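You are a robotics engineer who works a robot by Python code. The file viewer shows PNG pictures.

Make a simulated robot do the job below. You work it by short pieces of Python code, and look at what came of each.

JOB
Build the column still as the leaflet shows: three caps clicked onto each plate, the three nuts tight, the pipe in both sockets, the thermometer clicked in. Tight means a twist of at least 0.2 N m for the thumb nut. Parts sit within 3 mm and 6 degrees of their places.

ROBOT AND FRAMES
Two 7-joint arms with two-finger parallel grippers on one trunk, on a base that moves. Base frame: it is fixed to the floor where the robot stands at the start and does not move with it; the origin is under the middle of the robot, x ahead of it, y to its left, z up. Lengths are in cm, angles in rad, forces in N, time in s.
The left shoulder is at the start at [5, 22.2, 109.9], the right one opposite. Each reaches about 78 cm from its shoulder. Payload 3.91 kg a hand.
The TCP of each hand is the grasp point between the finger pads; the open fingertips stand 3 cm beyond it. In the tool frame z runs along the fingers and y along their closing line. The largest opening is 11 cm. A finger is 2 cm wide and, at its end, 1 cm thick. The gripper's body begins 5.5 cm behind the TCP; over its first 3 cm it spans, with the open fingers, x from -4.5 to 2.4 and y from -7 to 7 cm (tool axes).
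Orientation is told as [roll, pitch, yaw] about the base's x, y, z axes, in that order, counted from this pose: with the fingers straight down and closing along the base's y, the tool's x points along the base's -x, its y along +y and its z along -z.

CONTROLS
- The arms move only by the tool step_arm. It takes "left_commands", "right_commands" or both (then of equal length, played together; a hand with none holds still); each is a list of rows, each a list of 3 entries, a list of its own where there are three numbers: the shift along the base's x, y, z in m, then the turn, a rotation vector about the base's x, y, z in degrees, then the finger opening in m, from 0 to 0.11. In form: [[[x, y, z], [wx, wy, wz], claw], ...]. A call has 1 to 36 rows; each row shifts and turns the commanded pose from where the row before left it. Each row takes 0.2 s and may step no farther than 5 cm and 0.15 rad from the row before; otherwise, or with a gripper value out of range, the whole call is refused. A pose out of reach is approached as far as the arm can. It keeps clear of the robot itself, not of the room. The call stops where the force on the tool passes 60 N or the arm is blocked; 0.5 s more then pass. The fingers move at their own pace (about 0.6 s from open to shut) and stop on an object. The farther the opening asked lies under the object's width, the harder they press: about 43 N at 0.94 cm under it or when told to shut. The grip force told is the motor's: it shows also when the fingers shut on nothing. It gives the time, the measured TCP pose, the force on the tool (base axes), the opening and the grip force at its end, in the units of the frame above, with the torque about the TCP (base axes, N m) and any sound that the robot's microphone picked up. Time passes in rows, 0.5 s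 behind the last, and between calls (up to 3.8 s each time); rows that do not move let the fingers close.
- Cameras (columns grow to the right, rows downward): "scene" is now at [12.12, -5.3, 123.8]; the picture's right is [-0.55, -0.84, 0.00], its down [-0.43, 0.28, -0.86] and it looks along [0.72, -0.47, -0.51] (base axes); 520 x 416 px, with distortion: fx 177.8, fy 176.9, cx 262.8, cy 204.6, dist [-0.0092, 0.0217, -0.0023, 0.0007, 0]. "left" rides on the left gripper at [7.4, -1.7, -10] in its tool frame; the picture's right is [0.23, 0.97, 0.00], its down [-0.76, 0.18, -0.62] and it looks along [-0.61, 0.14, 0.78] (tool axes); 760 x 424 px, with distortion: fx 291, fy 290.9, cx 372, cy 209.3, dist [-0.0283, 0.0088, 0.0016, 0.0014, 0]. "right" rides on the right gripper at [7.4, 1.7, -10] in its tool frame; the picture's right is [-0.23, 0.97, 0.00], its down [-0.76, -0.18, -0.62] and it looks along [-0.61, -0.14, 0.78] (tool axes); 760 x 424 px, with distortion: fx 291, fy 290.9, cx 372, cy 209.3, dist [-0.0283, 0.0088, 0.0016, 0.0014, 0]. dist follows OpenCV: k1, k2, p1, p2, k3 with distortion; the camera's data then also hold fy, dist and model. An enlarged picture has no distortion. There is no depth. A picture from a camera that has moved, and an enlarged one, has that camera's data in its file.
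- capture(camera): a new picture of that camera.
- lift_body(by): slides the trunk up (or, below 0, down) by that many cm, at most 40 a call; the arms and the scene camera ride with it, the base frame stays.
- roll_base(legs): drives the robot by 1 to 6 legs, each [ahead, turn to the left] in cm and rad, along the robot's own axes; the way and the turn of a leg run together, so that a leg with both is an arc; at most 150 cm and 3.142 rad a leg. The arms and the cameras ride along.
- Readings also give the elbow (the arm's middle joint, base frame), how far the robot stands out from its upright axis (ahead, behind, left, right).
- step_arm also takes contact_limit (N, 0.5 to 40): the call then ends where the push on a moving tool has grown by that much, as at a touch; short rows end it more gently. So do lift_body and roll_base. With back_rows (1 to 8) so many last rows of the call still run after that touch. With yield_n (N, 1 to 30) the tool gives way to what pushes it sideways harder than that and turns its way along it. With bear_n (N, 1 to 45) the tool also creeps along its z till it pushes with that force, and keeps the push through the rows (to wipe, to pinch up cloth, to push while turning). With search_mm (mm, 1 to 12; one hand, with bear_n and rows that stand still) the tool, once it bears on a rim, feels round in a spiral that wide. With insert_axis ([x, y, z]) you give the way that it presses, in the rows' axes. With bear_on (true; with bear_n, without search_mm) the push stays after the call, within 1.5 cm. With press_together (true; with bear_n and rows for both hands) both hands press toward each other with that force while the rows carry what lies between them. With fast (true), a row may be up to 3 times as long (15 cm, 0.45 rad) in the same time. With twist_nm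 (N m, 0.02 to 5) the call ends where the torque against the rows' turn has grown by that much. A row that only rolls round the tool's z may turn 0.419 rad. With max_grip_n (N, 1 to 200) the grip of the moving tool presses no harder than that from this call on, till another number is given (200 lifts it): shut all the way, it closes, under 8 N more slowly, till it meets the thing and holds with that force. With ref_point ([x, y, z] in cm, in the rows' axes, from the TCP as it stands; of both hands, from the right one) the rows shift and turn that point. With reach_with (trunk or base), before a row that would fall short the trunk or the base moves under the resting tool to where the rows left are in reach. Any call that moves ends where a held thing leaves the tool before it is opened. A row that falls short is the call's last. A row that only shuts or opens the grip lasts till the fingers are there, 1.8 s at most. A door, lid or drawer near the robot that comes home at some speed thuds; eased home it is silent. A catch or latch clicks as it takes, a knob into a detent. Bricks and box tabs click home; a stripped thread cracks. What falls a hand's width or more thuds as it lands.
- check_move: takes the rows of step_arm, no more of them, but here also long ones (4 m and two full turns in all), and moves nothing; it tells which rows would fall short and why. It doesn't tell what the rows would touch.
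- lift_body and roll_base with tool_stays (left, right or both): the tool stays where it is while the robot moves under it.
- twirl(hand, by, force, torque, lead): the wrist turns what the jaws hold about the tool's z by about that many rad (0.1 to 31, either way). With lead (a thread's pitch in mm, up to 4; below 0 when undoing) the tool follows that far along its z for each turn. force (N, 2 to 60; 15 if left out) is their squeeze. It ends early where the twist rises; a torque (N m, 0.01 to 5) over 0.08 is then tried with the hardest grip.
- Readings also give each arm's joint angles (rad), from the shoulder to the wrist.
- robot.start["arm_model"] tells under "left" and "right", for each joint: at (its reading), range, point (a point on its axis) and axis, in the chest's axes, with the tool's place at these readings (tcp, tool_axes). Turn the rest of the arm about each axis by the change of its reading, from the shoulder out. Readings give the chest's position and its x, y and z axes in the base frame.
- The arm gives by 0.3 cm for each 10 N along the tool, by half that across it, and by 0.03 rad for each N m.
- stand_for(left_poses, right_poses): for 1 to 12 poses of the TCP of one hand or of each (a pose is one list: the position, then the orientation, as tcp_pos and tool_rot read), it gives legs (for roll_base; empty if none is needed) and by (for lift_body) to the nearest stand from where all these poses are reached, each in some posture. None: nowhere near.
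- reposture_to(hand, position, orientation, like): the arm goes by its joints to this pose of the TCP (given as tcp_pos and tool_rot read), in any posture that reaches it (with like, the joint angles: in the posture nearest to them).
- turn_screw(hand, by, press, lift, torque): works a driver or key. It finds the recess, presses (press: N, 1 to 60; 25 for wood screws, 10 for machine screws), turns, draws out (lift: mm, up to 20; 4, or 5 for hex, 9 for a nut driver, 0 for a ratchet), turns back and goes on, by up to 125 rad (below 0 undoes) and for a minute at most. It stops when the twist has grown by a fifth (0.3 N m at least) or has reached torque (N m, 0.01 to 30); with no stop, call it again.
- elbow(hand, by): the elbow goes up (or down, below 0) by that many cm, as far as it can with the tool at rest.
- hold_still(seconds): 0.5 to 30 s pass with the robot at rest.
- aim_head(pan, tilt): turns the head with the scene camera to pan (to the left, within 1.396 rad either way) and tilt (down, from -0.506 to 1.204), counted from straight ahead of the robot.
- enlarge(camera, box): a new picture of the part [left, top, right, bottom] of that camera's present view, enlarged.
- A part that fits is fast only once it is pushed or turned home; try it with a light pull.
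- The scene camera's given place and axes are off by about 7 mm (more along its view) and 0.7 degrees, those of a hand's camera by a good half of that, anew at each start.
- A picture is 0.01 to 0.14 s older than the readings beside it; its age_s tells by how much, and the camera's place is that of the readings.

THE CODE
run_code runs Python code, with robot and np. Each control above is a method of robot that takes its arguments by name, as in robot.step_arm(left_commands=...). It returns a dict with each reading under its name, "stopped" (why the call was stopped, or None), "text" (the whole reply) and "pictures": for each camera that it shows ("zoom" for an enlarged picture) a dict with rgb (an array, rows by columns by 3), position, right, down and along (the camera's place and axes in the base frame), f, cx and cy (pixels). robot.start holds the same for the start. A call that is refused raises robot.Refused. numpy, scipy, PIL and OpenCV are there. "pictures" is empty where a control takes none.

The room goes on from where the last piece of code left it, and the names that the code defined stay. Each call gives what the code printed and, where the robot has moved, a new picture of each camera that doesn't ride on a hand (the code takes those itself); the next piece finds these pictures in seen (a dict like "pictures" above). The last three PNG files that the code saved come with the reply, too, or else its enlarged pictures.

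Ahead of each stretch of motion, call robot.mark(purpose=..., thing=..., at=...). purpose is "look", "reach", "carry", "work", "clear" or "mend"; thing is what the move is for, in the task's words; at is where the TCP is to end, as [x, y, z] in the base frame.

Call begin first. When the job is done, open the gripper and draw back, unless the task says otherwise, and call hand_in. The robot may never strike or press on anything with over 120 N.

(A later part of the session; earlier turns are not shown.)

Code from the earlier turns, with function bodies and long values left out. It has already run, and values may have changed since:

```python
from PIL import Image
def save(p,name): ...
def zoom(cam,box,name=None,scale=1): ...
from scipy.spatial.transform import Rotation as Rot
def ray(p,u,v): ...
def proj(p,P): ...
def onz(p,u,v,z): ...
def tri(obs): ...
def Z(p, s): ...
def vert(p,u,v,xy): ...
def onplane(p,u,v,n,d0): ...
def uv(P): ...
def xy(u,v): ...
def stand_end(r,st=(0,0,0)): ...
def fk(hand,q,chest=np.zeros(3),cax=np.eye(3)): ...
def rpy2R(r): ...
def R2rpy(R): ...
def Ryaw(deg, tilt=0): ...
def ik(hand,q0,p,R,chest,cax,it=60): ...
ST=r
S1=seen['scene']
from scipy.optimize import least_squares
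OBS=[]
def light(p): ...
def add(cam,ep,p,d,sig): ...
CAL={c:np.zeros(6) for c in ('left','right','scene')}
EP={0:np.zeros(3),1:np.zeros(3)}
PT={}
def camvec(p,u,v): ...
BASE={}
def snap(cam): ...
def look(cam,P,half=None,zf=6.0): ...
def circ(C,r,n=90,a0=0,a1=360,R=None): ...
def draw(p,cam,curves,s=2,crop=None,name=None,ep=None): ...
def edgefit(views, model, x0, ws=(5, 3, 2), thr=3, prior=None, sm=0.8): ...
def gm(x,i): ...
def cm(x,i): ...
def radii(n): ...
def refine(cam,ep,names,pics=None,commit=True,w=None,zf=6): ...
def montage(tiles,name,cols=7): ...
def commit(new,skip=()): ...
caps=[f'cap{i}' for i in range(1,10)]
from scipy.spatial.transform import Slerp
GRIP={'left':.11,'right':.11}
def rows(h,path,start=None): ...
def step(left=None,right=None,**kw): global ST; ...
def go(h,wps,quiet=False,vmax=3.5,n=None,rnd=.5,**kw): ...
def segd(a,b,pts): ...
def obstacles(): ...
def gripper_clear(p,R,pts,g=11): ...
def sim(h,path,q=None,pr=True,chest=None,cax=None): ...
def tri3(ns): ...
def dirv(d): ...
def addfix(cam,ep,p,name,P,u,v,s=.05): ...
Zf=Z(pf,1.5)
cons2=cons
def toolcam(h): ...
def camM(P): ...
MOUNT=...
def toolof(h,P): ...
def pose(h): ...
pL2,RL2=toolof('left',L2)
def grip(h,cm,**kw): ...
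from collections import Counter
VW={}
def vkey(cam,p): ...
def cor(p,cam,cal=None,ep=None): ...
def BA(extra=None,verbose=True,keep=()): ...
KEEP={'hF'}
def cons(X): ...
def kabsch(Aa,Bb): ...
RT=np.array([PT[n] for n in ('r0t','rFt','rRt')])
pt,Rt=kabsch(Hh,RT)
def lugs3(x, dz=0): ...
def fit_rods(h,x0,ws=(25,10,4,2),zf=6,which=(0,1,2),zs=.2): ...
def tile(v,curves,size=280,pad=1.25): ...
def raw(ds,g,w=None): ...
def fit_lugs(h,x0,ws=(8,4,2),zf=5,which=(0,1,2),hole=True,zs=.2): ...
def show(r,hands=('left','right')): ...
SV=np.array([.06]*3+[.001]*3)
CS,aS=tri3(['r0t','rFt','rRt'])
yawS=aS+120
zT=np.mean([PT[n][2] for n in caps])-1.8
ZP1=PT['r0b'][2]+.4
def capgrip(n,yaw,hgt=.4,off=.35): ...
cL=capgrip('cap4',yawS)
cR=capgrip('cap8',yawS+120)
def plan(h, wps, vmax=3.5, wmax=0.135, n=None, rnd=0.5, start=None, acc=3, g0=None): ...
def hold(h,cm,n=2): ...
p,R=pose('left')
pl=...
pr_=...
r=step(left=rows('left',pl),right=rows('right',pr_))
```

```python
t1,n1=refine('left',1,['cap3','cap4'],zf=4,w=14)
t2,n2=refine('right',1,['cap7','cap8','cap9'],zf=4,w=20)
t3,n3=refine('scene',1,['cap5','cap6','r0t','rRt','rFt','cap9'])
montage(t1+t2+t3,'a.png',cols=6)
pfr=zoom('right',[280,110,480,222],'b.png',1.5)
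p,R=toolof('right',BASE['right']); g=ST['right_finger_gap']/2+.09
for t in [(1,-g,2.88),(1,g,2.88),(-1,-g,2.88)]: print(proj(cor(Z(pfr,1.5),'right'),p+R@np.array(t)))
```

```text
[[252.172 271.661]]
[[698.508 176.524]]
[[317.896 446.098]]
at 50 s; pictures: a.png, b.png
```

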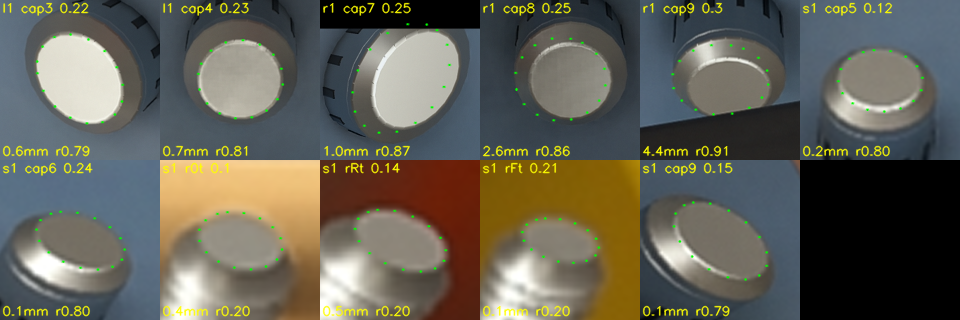

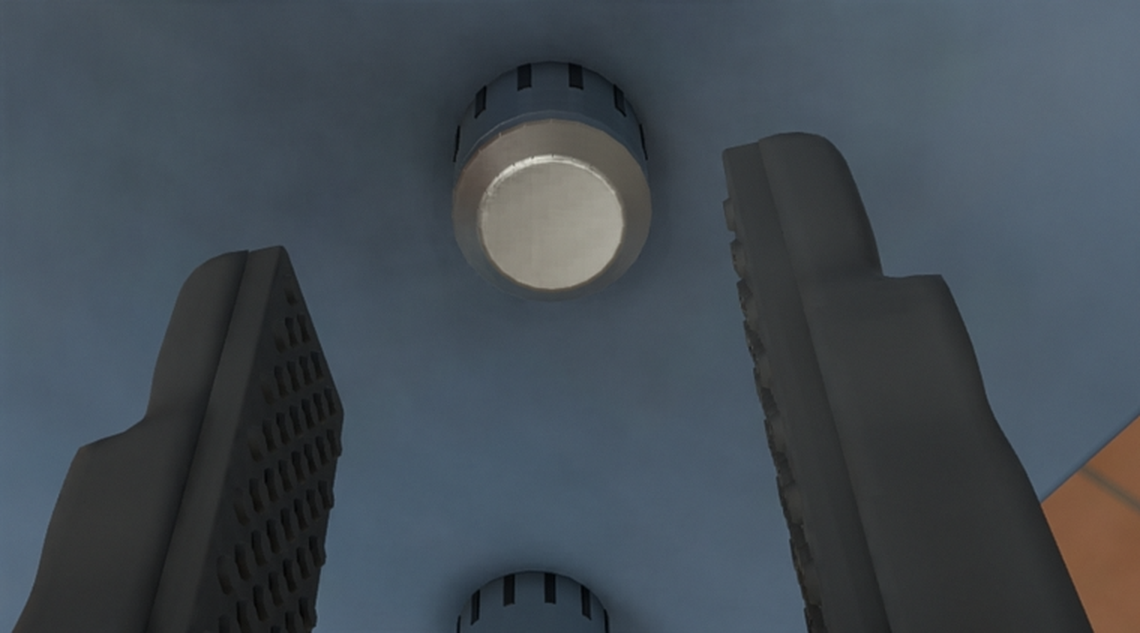

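```python
import inspect
TOOLOBS=[]
def addtool(h,p,items):
    for t,u,v in items: TOOLOBS.append((h,camvec(p,u,v),np.array(t,float)))
def toolres(c):
    o=[]
    for h,V,t in TOOLOBS:
        cc=c[0 if h=='left' else 1]; t0,M=MOUNT[h]; pos=t0+M@cc[:3]; d=M@Rot.from_rotvec(cc[3:]).as_matrix()@V
        o+=list(np.cross(t-pos,d)/.025)
    return np.array(o)
_ls=least_squares
def BA(extra=None,verbose=True,keep=()):
    cnt=Counter(o[3] for o in OBS); names=[n for n in cnt if cnt[n]>1 or n in keep or n in KEEP]
    ob=[o for o in OBS if o[3] in names]
    for n in names:
        if n not in PT: PT[n]=tri([(cor(o[2],o[0]),o[4],o[5]) for o in ob if o[3]==n])[0]
    cams=['left','right','scene']; ci=np.array([cams.index(o[0]) for o in ob]); ni=np.array([names.index(o[3]) for o in ob])
    eps=[e for e in EP if e!=1]; ei=np.array([eps.index(o[1]) if o[1]!=1 else len(eps) for o in ob])
    vk=[vkey(o[0],o[2]) for o in ob]; vs=list(dict.fromkeys(vk)); vi=np.array([vs.index(k) for k in vk])
    Ms=np.array([camM(o[2]) for o in ob]); Ps=np.array([o[2]['position'] for o in ob]); V=np.array([camvec(o[2],o[4],o[5]) for o in ob]); sg=np.array([o[6] for o in ob])
    ne=len(eps)*3; nv=len(vs)*6; o0=18+ne+nv; sv=np.array([SV*(.5 if k[0]=='scene' else 1) for k in vs])
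    def f(x,raw=False):
        c=x[:18].reshape(3,6); e=np.vstack([x[18:18+ne].reshape(-1,3),np.zeros(3)]); vv=x[18+ne:o0].reshape(-1,6); X=x[o0:].reshape(-1,3)
        cc=c[ci]+vv[vi]
        Rc=Rot.from_rotvec(cc[:,3:]).as_matrix(); Re=Rot.from_rotvec(np.c_[np.zeros((len(e),2)),e[:,2]]).as_matrix()
        pos=Ps+np.einsum('nij,nj->ni',Ms,cc[:,:3]); d=np.einsum('nij,nj->ni',Ms,np.einsum('njk,nk->nj',Rc,V))
        pos=np.einsum('nij,nj->ni',Re[ei],pos)+np.c_[e[ei,:2],np.zeros(len(ei))]; d=np.einsum('nij,nj->ni',Re[ei],d)
        w=X[ni]-pos; L=np.linalg.norm(w,axis=1); er=np.cross(w/L[:,None],d)
        if raw: return np.linalg.norm(er,axis=1)*L
        s=np.sqrt(sg**2+(0.012/L)**2)
        pr=c/np.array([[.3]*3+[.005]*3]*2+[[.55]*3+[.009]*3])
        out=[(er/s[:,None]).ravel(),pr.ravel(),(e[:-1]/[.3,.3,.005]).ravel(),(vv/sv).ravel(),toolres(c)]
        if extra: out.append(np.array(extra(dict(zip(names,X)))))
        return np.concatenate(out)
    x0=np.r_[np.concatenate([CAL[c] for c in cams]),np.concatenate([EP[e] for e in eps]),np.concatenate([VW.get(k,np.zeros(6)) for k in vs]),np.concatenate([PT[n] for n in names])]
    s=least_squares(f,x0,loss='soft_l1',f_scale=2,x_scale='jac',max_nfev=20,ftol=1e-5); x=s.x
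    for i,c in enumerate(cams): CAL[c]=x[6*i:6*i+6]
    for i,e in enumerate(eps): EP[e]=x[18+3*i:21+3*i]
    for i,k in enumerate(vs): VW[k]=x[18+ne+6*i:24+ne+6*i]
    for i,n in enumerate(names): PT[n]=x[o0+3*i:o0+3+3*i]
    er=f(x,True); sd=np.sqrt(np.diag(np.linalg.pinv(s.jac.T@s.jac)))
    if verbose:
        for i,c in enumerate(cams): print(c,CAL[c][:3],np.degrees(CAL[c][3:]),'sd',sd[6*i:6*i+3],np.degrees(sd[6*i+3:6*i+6]))
        fine=sg<.001; print(EP,'n',len(ob),'rms fine cm',np.sqrt((er[fine]**2).mean()),'tool',np.abs(toolres(x[:18].reshape(3,6))).max()*.025)
        print('  worst',[(ob[k][0],ob[k][1],ob[k][3],round(float(er[k]),3)) for k in np.argsort(-er*fine)[:4]])
        if verbose==2:
            for k in vs: print(k[0],np.array(k[1:4]),VW[k][:3],np.degrees(VW[k][3:]))
gl=6.01/2+.09; addtool('left',Zf,[((1,-gl,2.88),252,141),((1,gl,2.88),903,292),((-1,gl,2.88),833,455)])
addtool('right',Z(pfr,1.5),[((1,-g,2.88),285,246),((1,g,2.88),723,150),((-1,-g,2.88),344,413)])
def cons(X):
    o=cons2(X); g_=['h0','hF','hR']
    for i in range(3): o.append((np.linalg.norm(X[g_[i]]-X[g_[i-1]])-6*3**.5)/.01)
    o+=list(((X['fl1']-pL2)@RL2-[1,-gl,2.88])/.1)+list(((X['fl2']-pL2)@RL2-[1,gl,2.88])/.1)
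    return o
commit(n1+n3); add('right',1,Z(pfr,1.5),dict(cap8=(552,222)),.001); add('right',1,BASE['right'],dict(cap7=(534,18)),.003)
BA(cons,False)
t2,n2=refine('right',1,['cap7','cap8','cap9'],zf=4,w=8); montage(t2,'a.png',cols=3); commit(n2,skip=('cap7','cap9'))
BA(cons,2)
```

```text
left [0.152 0.215 0.267] [-0.673  0.165 -0.687] sd [0.022 0.025 0.052] [0.07  0.062 0.057]
right [-0.057  0.469 -0.731] [0.02  0.305 0.   ] sd [0.028 0.033 0.066] [0.094 0.079 0.065]
scene [-0.367  0.857  0.134] [ 0.161  0.296 -1.052] sd [0.059 0.061 0.046] [0.057 0.051 0.045]
{0: array([-0.087,  0.037, -0.001]), 1: array([0., 0., 0.])} n 169 rms fine cm 0.017022921124376266 tool 0.05682355530404326
  worst [('left', 0, 'D0', 0.067), ('scene', 0, 'cap3', 0.057), ('scene', 0, 'cap2', 0.052), ('scene', 0, 'cap8', 0.043)]
left [ 39.8    2.4  119.47] [-0.02   0.005  0.028] [ 0.002  0.004 -0.021]
right [ 27.88 -39.73 113.46] [ 0.002 -0.019  0.026] [ 0.015 -0.017  0.031]
scene [ 46.75 -16.34 120.17] [-0.003  0.004  0.002] [-0.006  0.009 -0.008]
scene [ 12.12  -5.3  123.8 ] [ 0.001 -0.012 -0.018] [ 0.012 -0.005 -0.003]
left [ 73.39 -25.29 119.37] [-0.025  0.062 -0.016] [-0.033 -0.043 -0.039]
right [ 45.62 -59.27 113.41] [ 0.097 -0.051 -0.014] [ 0.006  0.056 -0.028]
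scene [ 46.75 -16.34 120.26] [-0.001 -0.003  0.001] [ 0.003 -0.002  0.002]
left [71.45  0.93 93.85] [-0.002  0.021  0.036] [-0.004 -0.011  0.004]
left [71.62  1.25 87.87] [ 0.015 -0.006 -0.032] [-0.     0.017  0.003]
left [ 62.61 -45.59 116.94] [ 0.064 -0.026 -0.051] [0.008 0.049 0.029]
scene [ 46.77 -16.35 120.16] [0.003 0.009 0.011] [-0.004 -0.002  0.003]
left [ 66.96 -24.21  89.17] [ 0.013 -0.055 -0.023] [0.014 0.002 0.003]
scene [ 46.75 -16.34 120.56] [-0.001  0.005  0.004] [-0.004  0.     0.003]
right [ 62.98 -63.96  89.06] [-0.014 -0.026 -0.001] [ 0.008 -0.006  0.004]
at 50 s; pictures: a.png
```

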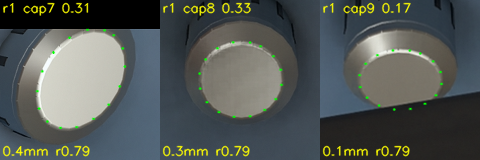

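```python
def cor0(p,cam):
    c=CAL[cam]; M=camM(p); pos=np.array(p['position'])+M@c[:3]; M=M@Rot.from_rotvec(c[3:]).as_matrix()
    q=dict(p); q.update(position=pos,right=M[:,0],down=M[:,1],along=M[:,2]); return q
def capmodel(B,Rc,campos,full=True):
    # B bottom centre, Rc orientation (z up)
    d=Rc.T@(campos-B); a=np.degrees(np.arctan2(d[1],d[0])); up=Rc[:,2]
    cs=[circ(B+up*1.8,.795,60,R=Rc),circ(B+up*1.5,1.095,24,a+135,a+225,R=Rc),circ(B+up*1.5,1.095,24,a-45,a+45,R=Rc)]
    if full: cs.append(circ(B,1.095,30,a-50,a+50,R=Rc))
    return cs
def fit_cap(h,B0,zs=.05,ws=(12,5,2),zf=4.5,Rc=np.eye(3),full=True):
    v=cor0(look(h,B0+Rc[:,2],zf=zf),h); m=lambda x,i:capmodel(x,Rc,v['position'],full)
    x,e,n=edgefit([v],m,B0,ws=ws,prior=[1,1,zs/5],thr=2.5); return x,e,(v,m(x,0))
zT=np.mean([PT[n][2] for n in caps])-1.8; print(zT)
BL,e1,tl=fit_cap('left',np.r_[PT['cap4'][:2],zT]); BR,e2,tr=fit_cap('right',np.r_[PT['cap8'][:2],zT]); print(BL,e1,BR,e2)
print(fit_cap('left',BL,zs=5,ws=(4,2))[0],fit_cap('right',BR,zs=5,ws=(4,2))[0])
montage([tile(*tl),tile(*tr)],'a.png',cols=2)
CS,aS=tri3(['r0t','rFt','rRt']); yawS=aS+120
gL=np.r_[BL[:2],zT+3.35]+.35*dirv(yawS)*-1; gR=np.r_[BR[:2],zT+3.35]-.35*dirv(yawS+120)
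print(gL,gR)
r=step(left=rows('left',plan('left',[(gL+[0,0,1.5],Ryaw(yawS),3.6),(gL,None,3.2)],vmax=1.3)),right=rows('right',plan('right',[(gR+[0,0,1.5],Ryaw(yawS+120),3.6),(gR,None,3.2)],vmax=1.3)))
r=step(left=raw([(0,0,0)],0),right=raw([(0,0,0)],0),max_grip_n=200); show(r)
save(snap('left'),'b.png'); save(snap('right'),'c.png')
```

```text
72.05746482927765
[ 65.868 -16.58   72.311] 0.52 [ 55.222 -65.938  72.058] 0.62
[ 65.868 -16.587  72.325] [ 55.232 -65.929  72.096]
[ 65.841 -16.929  75.407] [ 55.537 -65.787  75.407]
left tcp [65.85, -17.17, 75.46] rot [-0.06  0.23 85.54] F [-0.5, 1.2, 0.3] T [-0.01, 0.0, -0.03] gap 2.1 gf 43.3 
   q [1.482, 0.433, -2.058, 2.096, -1.929, 1.166, 0.52] elbow [79.23, 5.71, 106.39]
right tcp [55.58, -65.62, 75.43] rot [  -0.11    0.06 -154.3 ] F [-0.2, 0.2, -0.3] T [0.0, 0.0, 0.0] gap 2.05 gf 43.0 
   q [0.929, 1.278, -1.293, 1.655, -1.78, 1.251, -0.473] elbow [28.5, -63.03, 104.18]
['time_s: 52.2', 'left_mean force: [0.13, -0.1, -0.23]', 'right_mean force: [-0.05, -0.26, 0.06]'] chest z 109.88
at 52 s; pictures: scene, a.png, b.png, c.png
```

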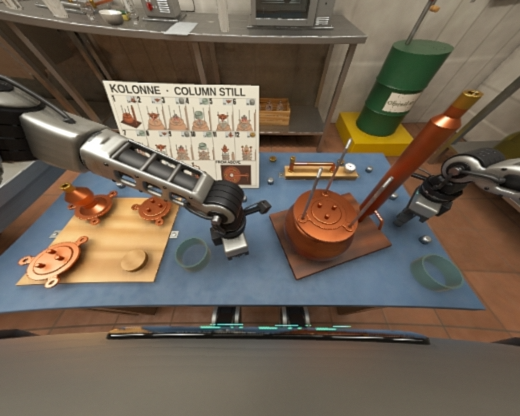

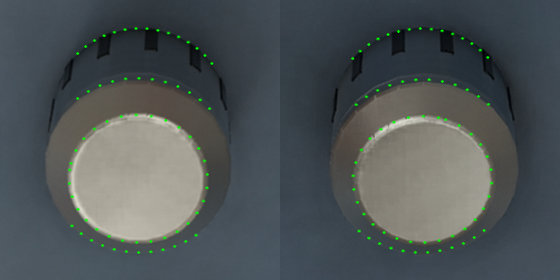

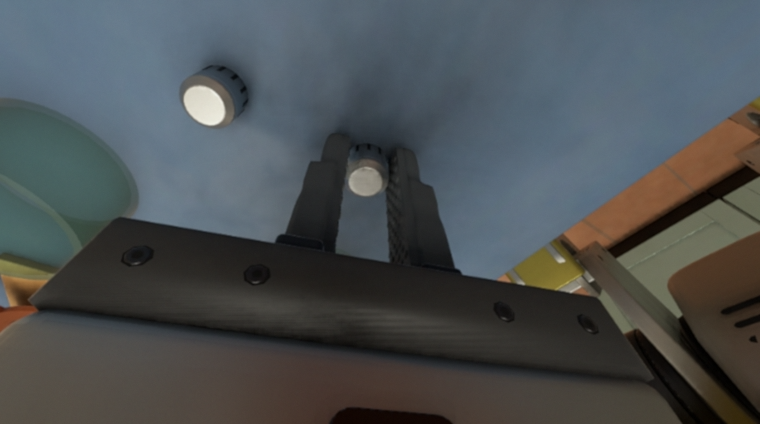

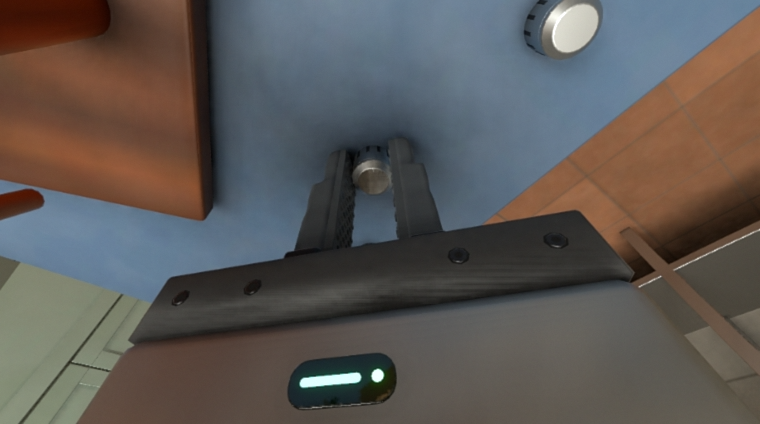

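```python
def fit_cap(h,B0,free=False,ws=(12,5,2),zf=4.5,Rc=np.eye(3),full=True):
    v=cor0(look(h,B0+Rc[:,2],zf=zf),h)
    B=(lambda x:x) if free else (lambda x:B0+Rc[:,0]*x[0]+Rc[:,1]*x[1])
    m=lambda x,i:capmodel(B(x),Rc,v['position'],full)
    x,e,n=edgefit([v],m,B0 if free else [0,0],ws=ws,thr=2.5); return B(x),e,(v,m(x,0))
HC={}; ts=[]
for h in ('left','right'):
    p,R=pose(h); B,e,t=fit_cap(h,p+R@[-.35,0,3.37]); ts.append(tile(*t,400)); HC[h]=(B-p)@R; B2,e2,t=fit_cap(h,B,free=True,ws=(4,2)); print(h,p,HC[h],e,(B2-p)@R,e2)
montage(ts,'a.png',cols=2)
ZP1=PT['r0b'][2]+.4; print(CS,ZP1)
def pegxy(a): return CS[:2]+1.9*dirv(a)[:2]
aB=aS+60; aF=aS+180; aC=aS+300
Rl=Ryaw(yawS); seat=np.r_[pegxy(aB),ZP1+.3]-Rl@HC['left']; print(seat)
p,R=pose('left')
pl=plan('left',[(p+[0,0,6],),([64.8,-23,105.5],),([seat[0],seat[1],105.8],Rl),([seat[0],seat[1],98],),(seat+[0,0,3.2],None,None,1.8)])
p,R=pose('right')
pr_=plan('right',[(p+[0,0,6],),([52,-66,104],)],n=len(pl))
sim('left',pl); sim('right',pr_)
print(robot.check_move(left_commands=rows('left',pl),right_commands=rows('right',pr_))['text'])
```

```text
left [ 65.793 -17.034  75.47 ] [-0.475 -0.022  3.37 ] 0.84 [-0.355 -0.041  3.139] 0.36
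right [ 55.589 -65.786  75.493] [-0.419 -0.032  3.37 ] 0.66 [-0.386 -0.022  3.322] 0.67
[ 61.605 -38.7   100.329] 84.96581752642574
[ 63.261 -38.351  88.635]
left rows 22 ikerr 0.0001 qend [ 1.784 -0.183 -1.756  1.415 -1.325  1.387  0.319] elbow [ 72.411 -11.403 115.636] 
  qmin [ 1.493 -0.183 -2.053  1.337 -1.918  1.172  0.264] qmax [ 2.014  0.466 -1.522  2.203 -1.118  1.622  0.518] 
  close: {('cond', 'cam'): (3.8, 18), ('rods', 'wrist'): (2.3, 21), ('rods', 'cam'): (2.9, 21), ('rods', 'body'): (0.8, 21), ('rods', 'fing'): (2.1, 12), ('rods', 'ring'): (2.0, 21)}
right rows 22 ikerr 0.0147 qend [ 1.628  1.412 -1.193  1.772 -1.466  1.987 -0.474] elbow [ 25.926 -63.351 110.995] 
  qmin [ 0.933  1.277 -1.291  1.655 -1.779  1.257 -0.475] qmax [ 1.628  1.436 -0.984  1.831 -1.466  1.987 -0.467] 
  close: {}
every row is in reach
at 52 s; pictures: scene, a.png
```

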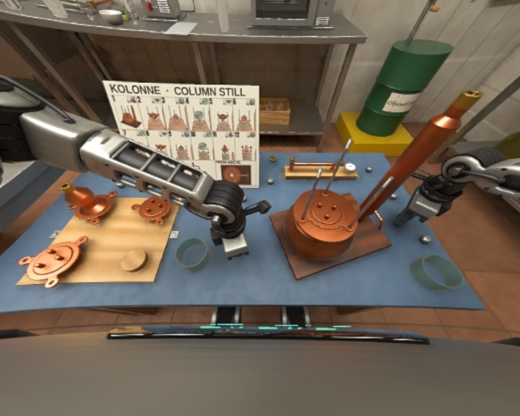

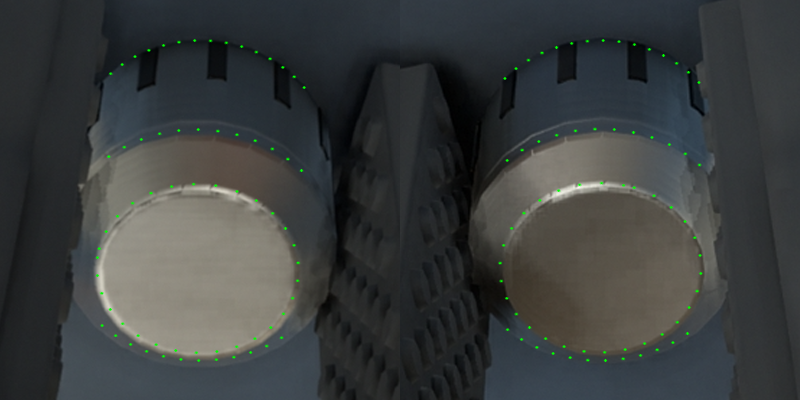

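```python
robot.mark(purpose='carry',thing='cap',at=[float(a) for a in seat])
r=step(left=rows('left',pl),right=rows('right',pr_)); show(r)
def platemodel(x,campos,pegs=(0,1,2),lugs=(0,1,2),rim=True):
    C=np.array(x[:3]); cs=[circ(C+[0,0,.3],3.29,120)]
    if rim: cs.append(circ(C,4.49,120))
    for k in pegs: cs.append(circ(C+1.9*dirv(x[3]+60+120*k)+[0,0,1.5],.33,24))
    for k in lugs: cs.append(circ(C+6*dirv(x[3]+120*k),1.08,40))
    return cs
def fit_plate(h,x0,zf=2.0,ws=(8,4,2),**kw):
    v=(cor0 if h!='scene' else cor)(look(h,np.array(x0[:3]),zf=zf),h); m=lambda x,i:platemodel(x,v['position'],**kw)
    x,e,n=edgefit([v],m,x0,ws=ws,thr=4); return x,e,(v,m(x,0))
p,R=pose('left'); snap('scene')
xp,e,t=fit_plate('left',np.r_[CS[:2],ZP1,aS]); print(xp,e,p)
Image.fromarray(tile(*t,900,1.05)).save('a.png')
B,e,t=fit_cap('left',p+R@HC['left'],free=True,ws=(5,2)); print((B-p)@R,e,B)
draw(look('scene',[CS[0],CS[1],88],zf=7),'scene',capmodel(B,np.eye(3),np.array(S1['position']))+[circ(np.r_[pegxy(a),ZP1+1.5],.33,16) for a in (aB,aF,aC)],2,name='b.png')
```

```text
left tcp [63.12, -38.48, 91.63] rot [ 0.    0.06 85.54] F [1.4, 0.1, -0.8] T [-0.01, -0.01, 0.0] gap 2.1 gf 43.1 
   q [1.772, -0.194, -1.77, 1.405, -1.332, 1.374, 0.318] elbow [72.6, -11.67, 116.11]
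right tcp [51.83, -65.92, 104.08] rot [  -0.11    0.06 -154.3 ] F [-1.3, 0.7, -0.7] T [-0.01, -0.02, -0.01] gap 2.05 gf 42.8 
   q [1.36, 1.403, -0.908, 1.787, -1.501, 2.025, -0.469] elbow [26.12, -63.32, 110.37]
['time_s: 57.0'] chest z 110.54
[ 61.537 -38.774  85.204 -34.428] 0.36 [ 63.117 -38.329  91.659]
[-0.359 -0.041  3.14 ] 0.5 [ 63.178 -37.972  88.52 ]
at 57 s; pictures: scene, a.png, b.png
```

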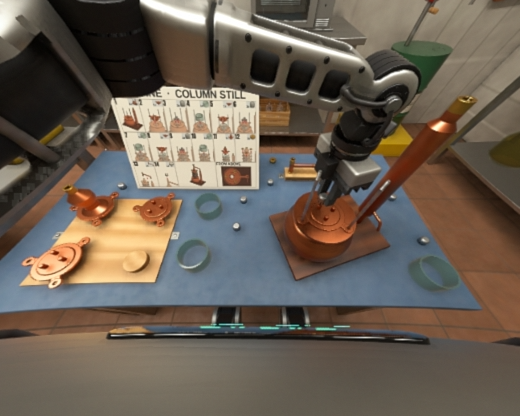

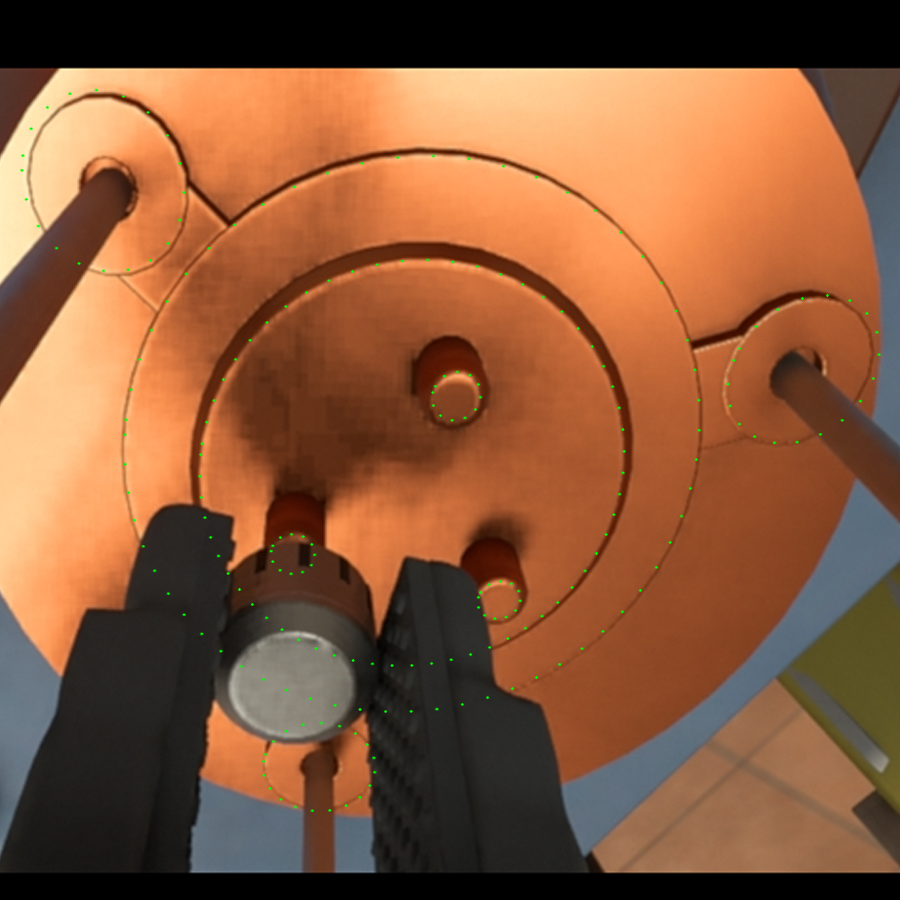

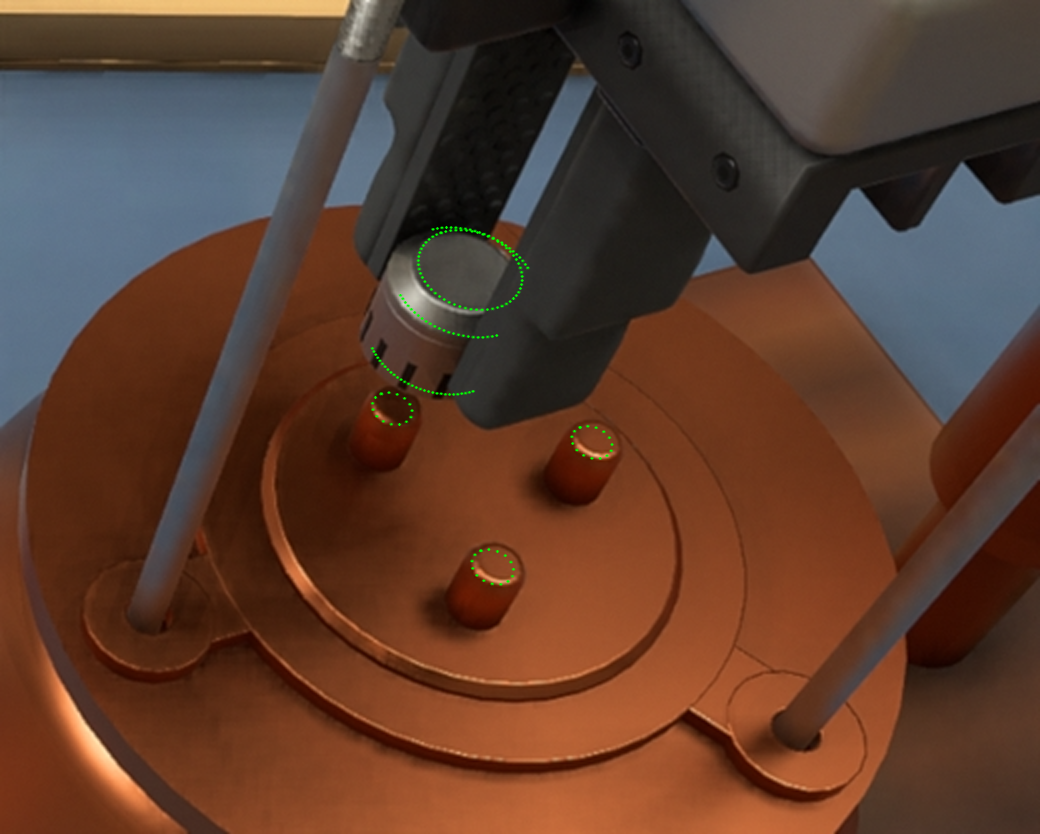

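```python
def platemodel(x,campos,pegs=(0,1,2),lugs=(0,1,2),rim=True,rr=(3.32,4.54)):
    C=np.array(x[:3]); cs=[circ(C+[0,0,.3],rr[0],100)]
    if rim: cs.append(circ(C,rr[1],80))
    for k in pegs: cs.append(circ(C+1.9*dirv(x[3]+60+120*k)+[0,0,1.5],.33,24))
    for k in lugs: cs.append(circ(C+6*dirv(x[3]+120*k),1.08,50))
    return cs
vh=cor0(look('left',np.r_[CS[:2],ZP1],zf=2),'left'); vs_=cor(look('scene',[CS[0],CS[1],87],zf=6),'scene')
x,e,n=edgefit([vh],lambda x,i:platemodel(x,None,rr=x[4:6]),[CS[0]-.05,CS[1],ZP1,aS,3.32,4.54],ws=(6,3,2),thr=4); print('hand',x,e); xh=x
x,e,n=edgefit([vs_],lambda x,i:platemodel([x[0],x[1],ZP1,x[2]],None,lugs=(1,2),rr=x[3:5]),[CS[0],CS[1],aS,3.32,4.54],ws=(4,2,1.5),thr=4); print('scene',x,e); xs=x
off=np.r_[xs[:2],ZP1]-xh[:3]; print('hand view offset',off)
vc=cor0(look('left',B+[0,0,1],zf=4.5),'left'); vc['position']=vc['position']+off
def m(x,i):
    if i==0: return capmodel(x,np.eye(3),vc['position'])
    return [circ(x+[0,0,1.8],.795,40,20,170),circ(x,1.095,30,50,140)]
x,e,n=edgefit([vc,vs_],m,B+off+[0,.1,-.15],ws=(8,4,2),thr=3); print('cap',x,e,'in tool',(x-off-p)@R)
print('peg',xs[:2]+1.9*dirv(xs[2]+60)[:2])
montage([tile(vc,m(x,0),450),tile(vs_,m(x,1),450)],'a.png',cols=2)
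Image.fromarray(tile(vh,platemodel(xh,None,rr=xh[4:6]),900,1.05)).save('b.png')
```

```text
hand [ 61.507 -38.679  84.974 -34.358   3.339   4.559] 0.38
scene [ 61.565 -38.724 -34.327   3.338   4.566] 0.3
hand view offset [ 0.057 -0.045 -0.008]
cap [ 63.237 -37.951  88.403] 0.82 in tool [-0.425 -0.038  3.249]
peg [ 63.277 -37.9  ]
at 57 s; pictures: a.png, b.png
```

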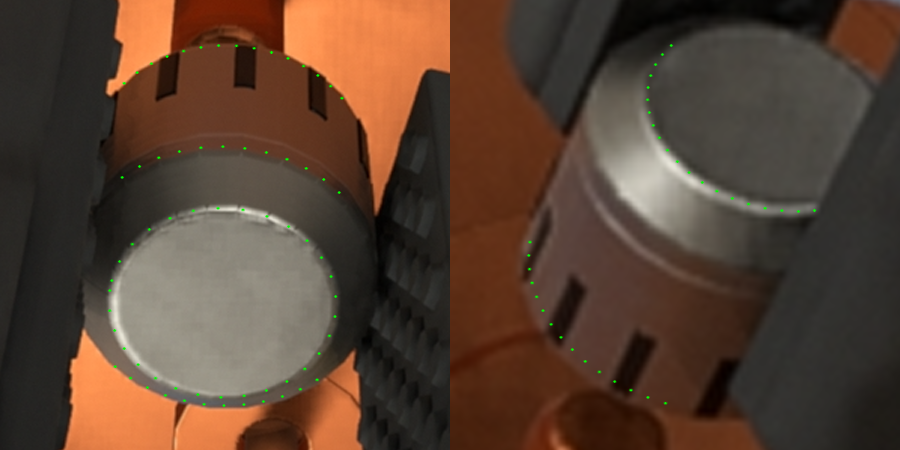

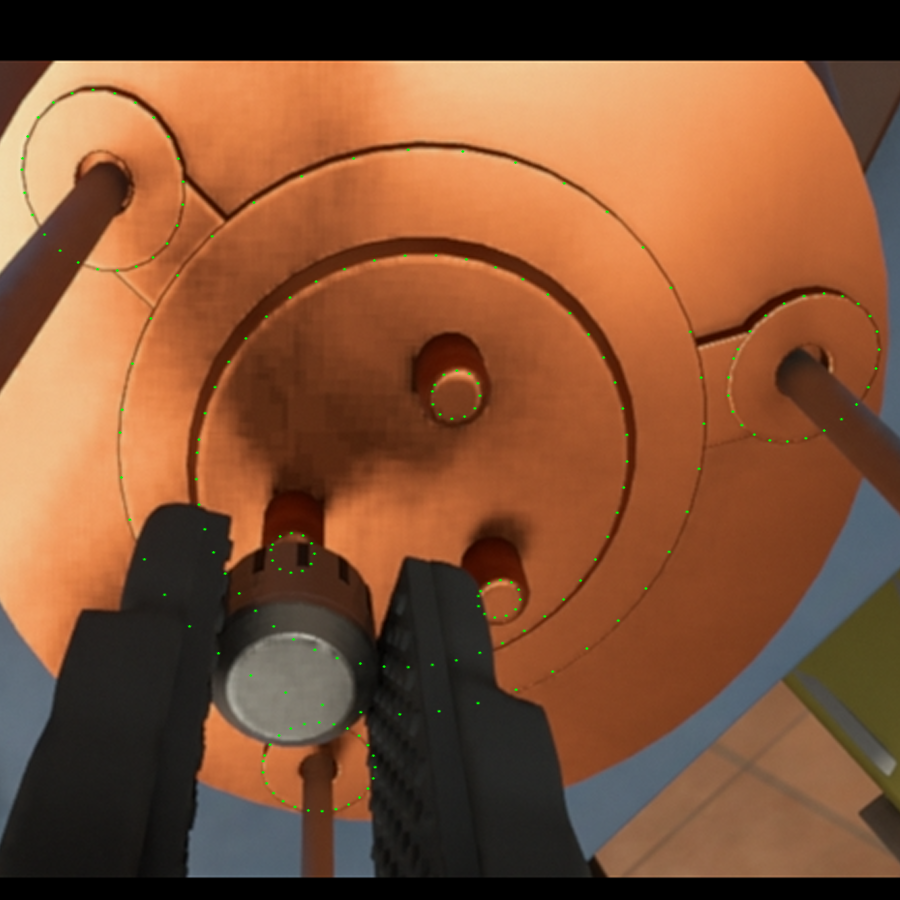

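```python
robot.mark(purpose='work',thing='cap',at=[63.15,-38.3,88.55])
r=step(left=raw([(.02,.01,-.4),(.02,.01,-.5),(0,0,-.5),(0,0,-.4)]+[(0,0,-.25)]*10,0),contact_limit=22); show(r,['left'])
p1,R=pose('left'); print(p1-p)
B,e,t=fit_cap('left',p1+R@[-.42,-.04,3.25],ws=(8,4,2)); print((B-p1)@R,e)
snap('scene'); draw(look('scene',[CS[0],CS[1],86],zf=8),'scene',[],2,name='a.png'); draw(look('left',B,zf=3),'left',[],1.5,name='b.png')
```

```text
left tcp [63.28, -38.57, 88.71] rot [ 0.    0.06 85.49] F [-1.6, 1.2, 3.8] T [0.01, -0.04, -0.04] gap 2.1 gf 43.2 
   q [1.719, -0.202, -1.817, 1.396, -1.374, 1.328, 0.321] elbow [72.58, -11.85, 114.35]
['time_s: 60.5', 'heard: snap', "stopped in row 14 (left hand): the force on the tool changed by as much as was asked; the commanded pose now lies on the row's line, as far along as the tool got"] chest z 110.52
[ 0.163 -0.058 -3.012]
[-0.443 -0.035  3.25 ] 0.75
at 60 s; pictures: scene, a.png, b.png
```

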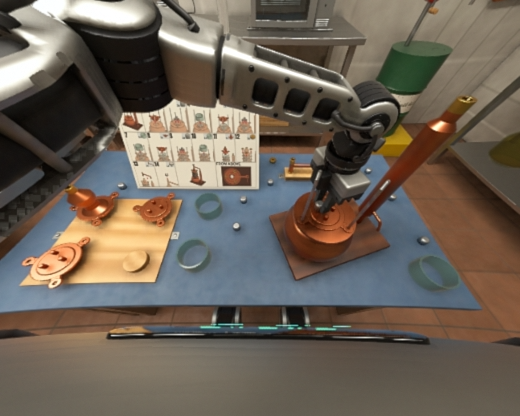

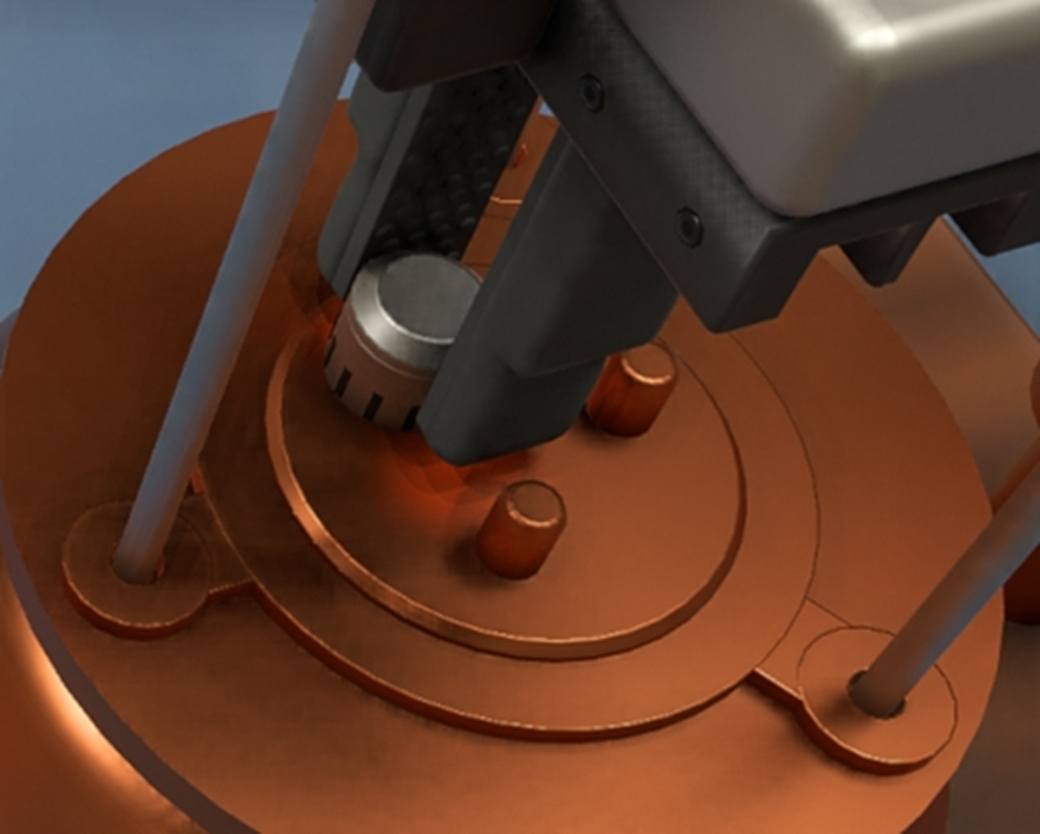

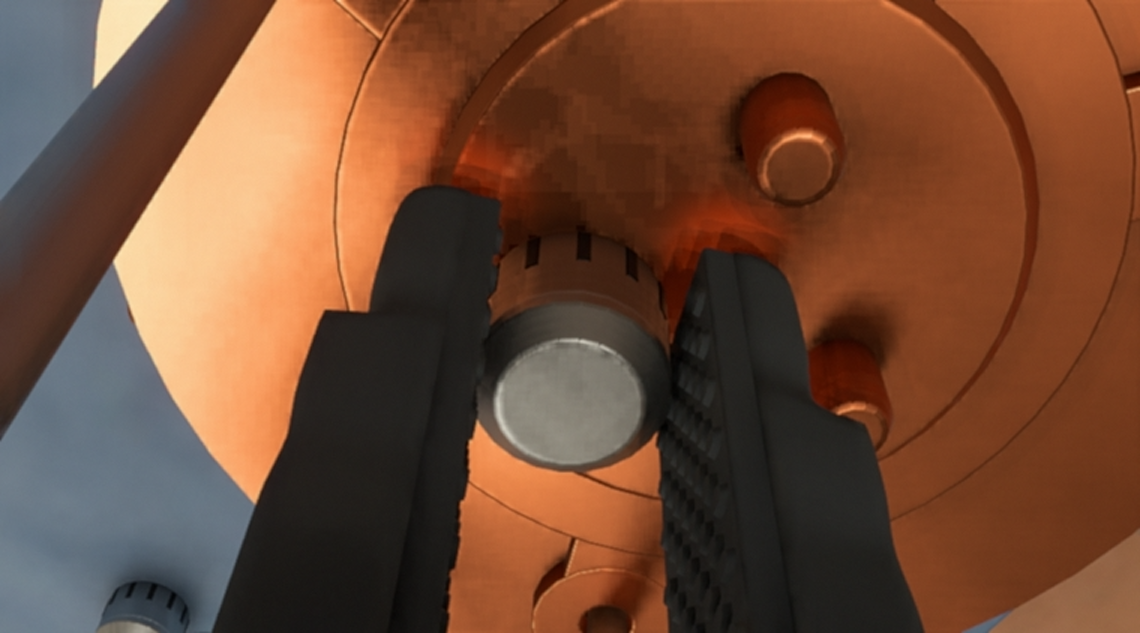

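```python
TILT=35; HT=np.array([-.844,0,3.441])
Rtf=Ryaw(aF,TILT); seatF=np.r_[pegxy(aF),ZP1+.3]-Rtf@HT; print(seatF)
yawP=156.5+5
Rp=Ryaw(yawP,TILT); g2=np.r_[PT['cap2'][:2],zT]-Rp@HT; print(g2)
p,R=pose('left')
pl=hold('left',2.75)+plan('left',[([p[0],p[1],97],None,2.75,2),([p[0],p[1],105.5],None,3),([69,-28,105],Ryaw(105,5),3.6),(g2+[-2,1,14],Ryaw(145,25),4),(g2+[0,0,4],Rp,4)],g0=2.75)
q1=sim('left',pl)
pl2=plan('left',[(g2+[0,0,8],),([66,-22,90],Ryaw(155,TILT)),(seatF+5*dirv(aF)+[0,0,4],Rtf),(seatF+[0,0,3],),(seatF,)],start=(g2,Rp),g0=0)
sim('left',pl2,q=q1)
rw=rows('left',[pl[8],pl[12],pl[16],pl[-1]]+pl2)
print(robot.check_move(left_commands=rw)['text'])
Rr=Ryaw(yawS+120); seatC=np.r_[pegxy(aC),ZP1+.3]-Rr@HC['right']; print(seatC)
p,R=pose('right')
pr_=plan('right',[([52.5,-52,105.5],),([seatC[0],seatC[1],105.8],Rr),([seatC[0],seatC[1],98],),(seatC+[0,0,3.2],None,None,1.8)])
sim('right',pr_); print(robot.check_move(right_commands=rows('right',pr_))['text'])
```

```text
[ 58.979 -36.903  88.569]
[ 80.45  -24.015  75.36 ]
left rows 24 ikerr 0.0001 qend [ 1.567  0.337 -2.113  1.884 -2.411  1.219  1.968] elbow [ 78.904   2.826 109.387] 
  qmin [ 1.567 -0.198 -2.113  1.343 -2.411  1.132  0.257] qmax [ 1.998  0.483 -1.57   2.038 -1.163  1.588  1.968] 
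  close: {('cond', 'cam'): (3.8, 0), ('rods', 'wrist'): (0.5, 1), ('rods', 'cam'): (2.3, 0), ('rods', 'body'): (0.7, 0), ('rods', 'fing'): (1.7, 11), ('rods', 'ring'): (1.0, 0)}
left rows 17 ikerr 0.0001 qend [ 1.672 -0.265 -1.837  1.868 -2.129  1.513  2.036] elbow [ 71.29  -13.345 112.876] 
  qmin [ 1.492 -0.268 -2.148  1.815 -2.482  1.184  1.96 ] qmax [ 1.739  0.357 -1.725  2.327 -2.035  1.655  2.217] 
  close: {('leaf', 'fing'): (3.7, 0), ('rods', 'cam'): (1.2, 16), ('rods', 'body'): (1.1, 16), ('rods', 'fing'): (1.3, 10)}
every row is in reach
[ 61.852 -40.442  88.636]
right rows 17 ikerr 0.0188 qend [ 1.436  0.847 -1.408  2.168 -1.609  1.671  0.454] elbow [ 42.486 -61.669 108.023] 
  qmin [ 1.436  0.808 -1.408  1.801 -1.609  1.671 -0.452] qmax [ 1.707  1.416 -1.057  2.168 -1.224  1.987  0.474] 
  close: {('cond', 'fore'): (2.3, 16), ('cond', 'body'): (2.9, 6), ('cond', 'fing'): (3.3, 5), ('rods', 'wrist'): (2.3, 16), ('rods', 'cam'): (2.9, 16), ('rods', 'body'): (0.8, 13), ('rods', 'fing'): (2.8, 16), ('rods', 'ring'): (2.0, 16)}
right hand would fall short: row 10, 11, 12, 13, 14, 15, 16 (row 10: the arm would meet the other arm; short by 2.3 cm and 0.0 rad; the last pose is in reach with the trunk moved by -25.0 cm; with reach_with the robot looks for a place from which the rows are in reach)
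at 60 s; pictures: scene
```

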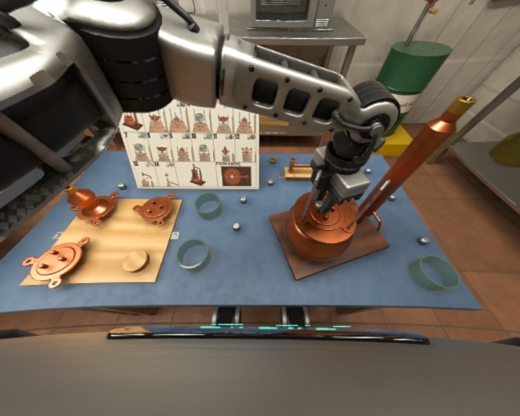

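```python
pr2=hold('right',0,12)+pr_
ck=robot.check_move(left_commands=rows('left',pl+[pl[-1]]*(len(pr2)-len(pl))),right_commands=rows('right',pr2)); print(ck['text'])
assert 'every row' in ck['text']
robot.mark(purpose='carry',thing='cap',at=[float(a) for a in seatC])
r=step(left=rows('left',pl),right=rows('right',pr2)); show(r)
def fit_plate(h,x0,zf=2.0,ws=(8,4,2),**kw):
    v=cor0(look(h,np.array(x0[:3]),zf=zf),h); m=lambda x,i:platemodel(x,v['position'],rr=(3.34,4.56),**kw)
    x,e,n=edgefit([v],m,x0,ws=ws,thr=4); return x,e,(v,m(x,0))
p,R=pose('right'); snap('scene'); snap('left')
xp,e,t=fit_plate('right',np.r_[xs[:2],ZP1,aS],pegs=(1,)); print(xp,e,p)
Image.fromarray(tile(*t,900,1.05)).save('a.png')
B,e,t=fit_cap('right',p+R@[-.4,0,3.35],ws=(5,2)); print((B-p)@R,e,B,'peg',xp[:2]+1.9*dirv(xp[3]+300)[:2])
draw(look('scene',[CS[0],CS[1],88],zf=5),'scene',capmodel(B-xp[:3]+np.r_[xs[:2],ZP1],np.eye(3),np.array(S1['position'])),2,name='b.png')
save(BASE['left'],'c.png')
```

```text
every row is in reach
left tcp [80.6, -24.11, 79.36] rot [  0.23  34.78 161.75] F [-0.2, -0.1, 0.1] T [-0.03, -0.03, 0.0] gap 4.01 gf 0.1 
   q [1.559, 0.34, -2.1, 1.88, -2.407, 1.222, 1.958] elbow [79.08, 2.91, 109.08]
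right tcp [61.84, -40.33, 91.77] rot [  -0.11    0.06 -154.3 ] F [-0.2, 1.2, -0.5] T [0.02, 0.0, -0.02] gap 2.05 gf 43.6 
   q [1.543, 0.853, -1.532, 2.169, -1.573, 1.595, 0.457] elbow [42.36, -62.03, 110.3]
['time_s: 67.4'] chest z 110.48
[ 61.546 -38.936  84.959 -34.568] 0.44 [ 61.855 -40.444  91.836]
[-0.395 -0.019  3.35 ] 0.51 [ 61.482 -40.588  88.486] peg [ 61.395 -40.83 ]
at 67 s; pictures: scene, a.png, b.png, c.png
```

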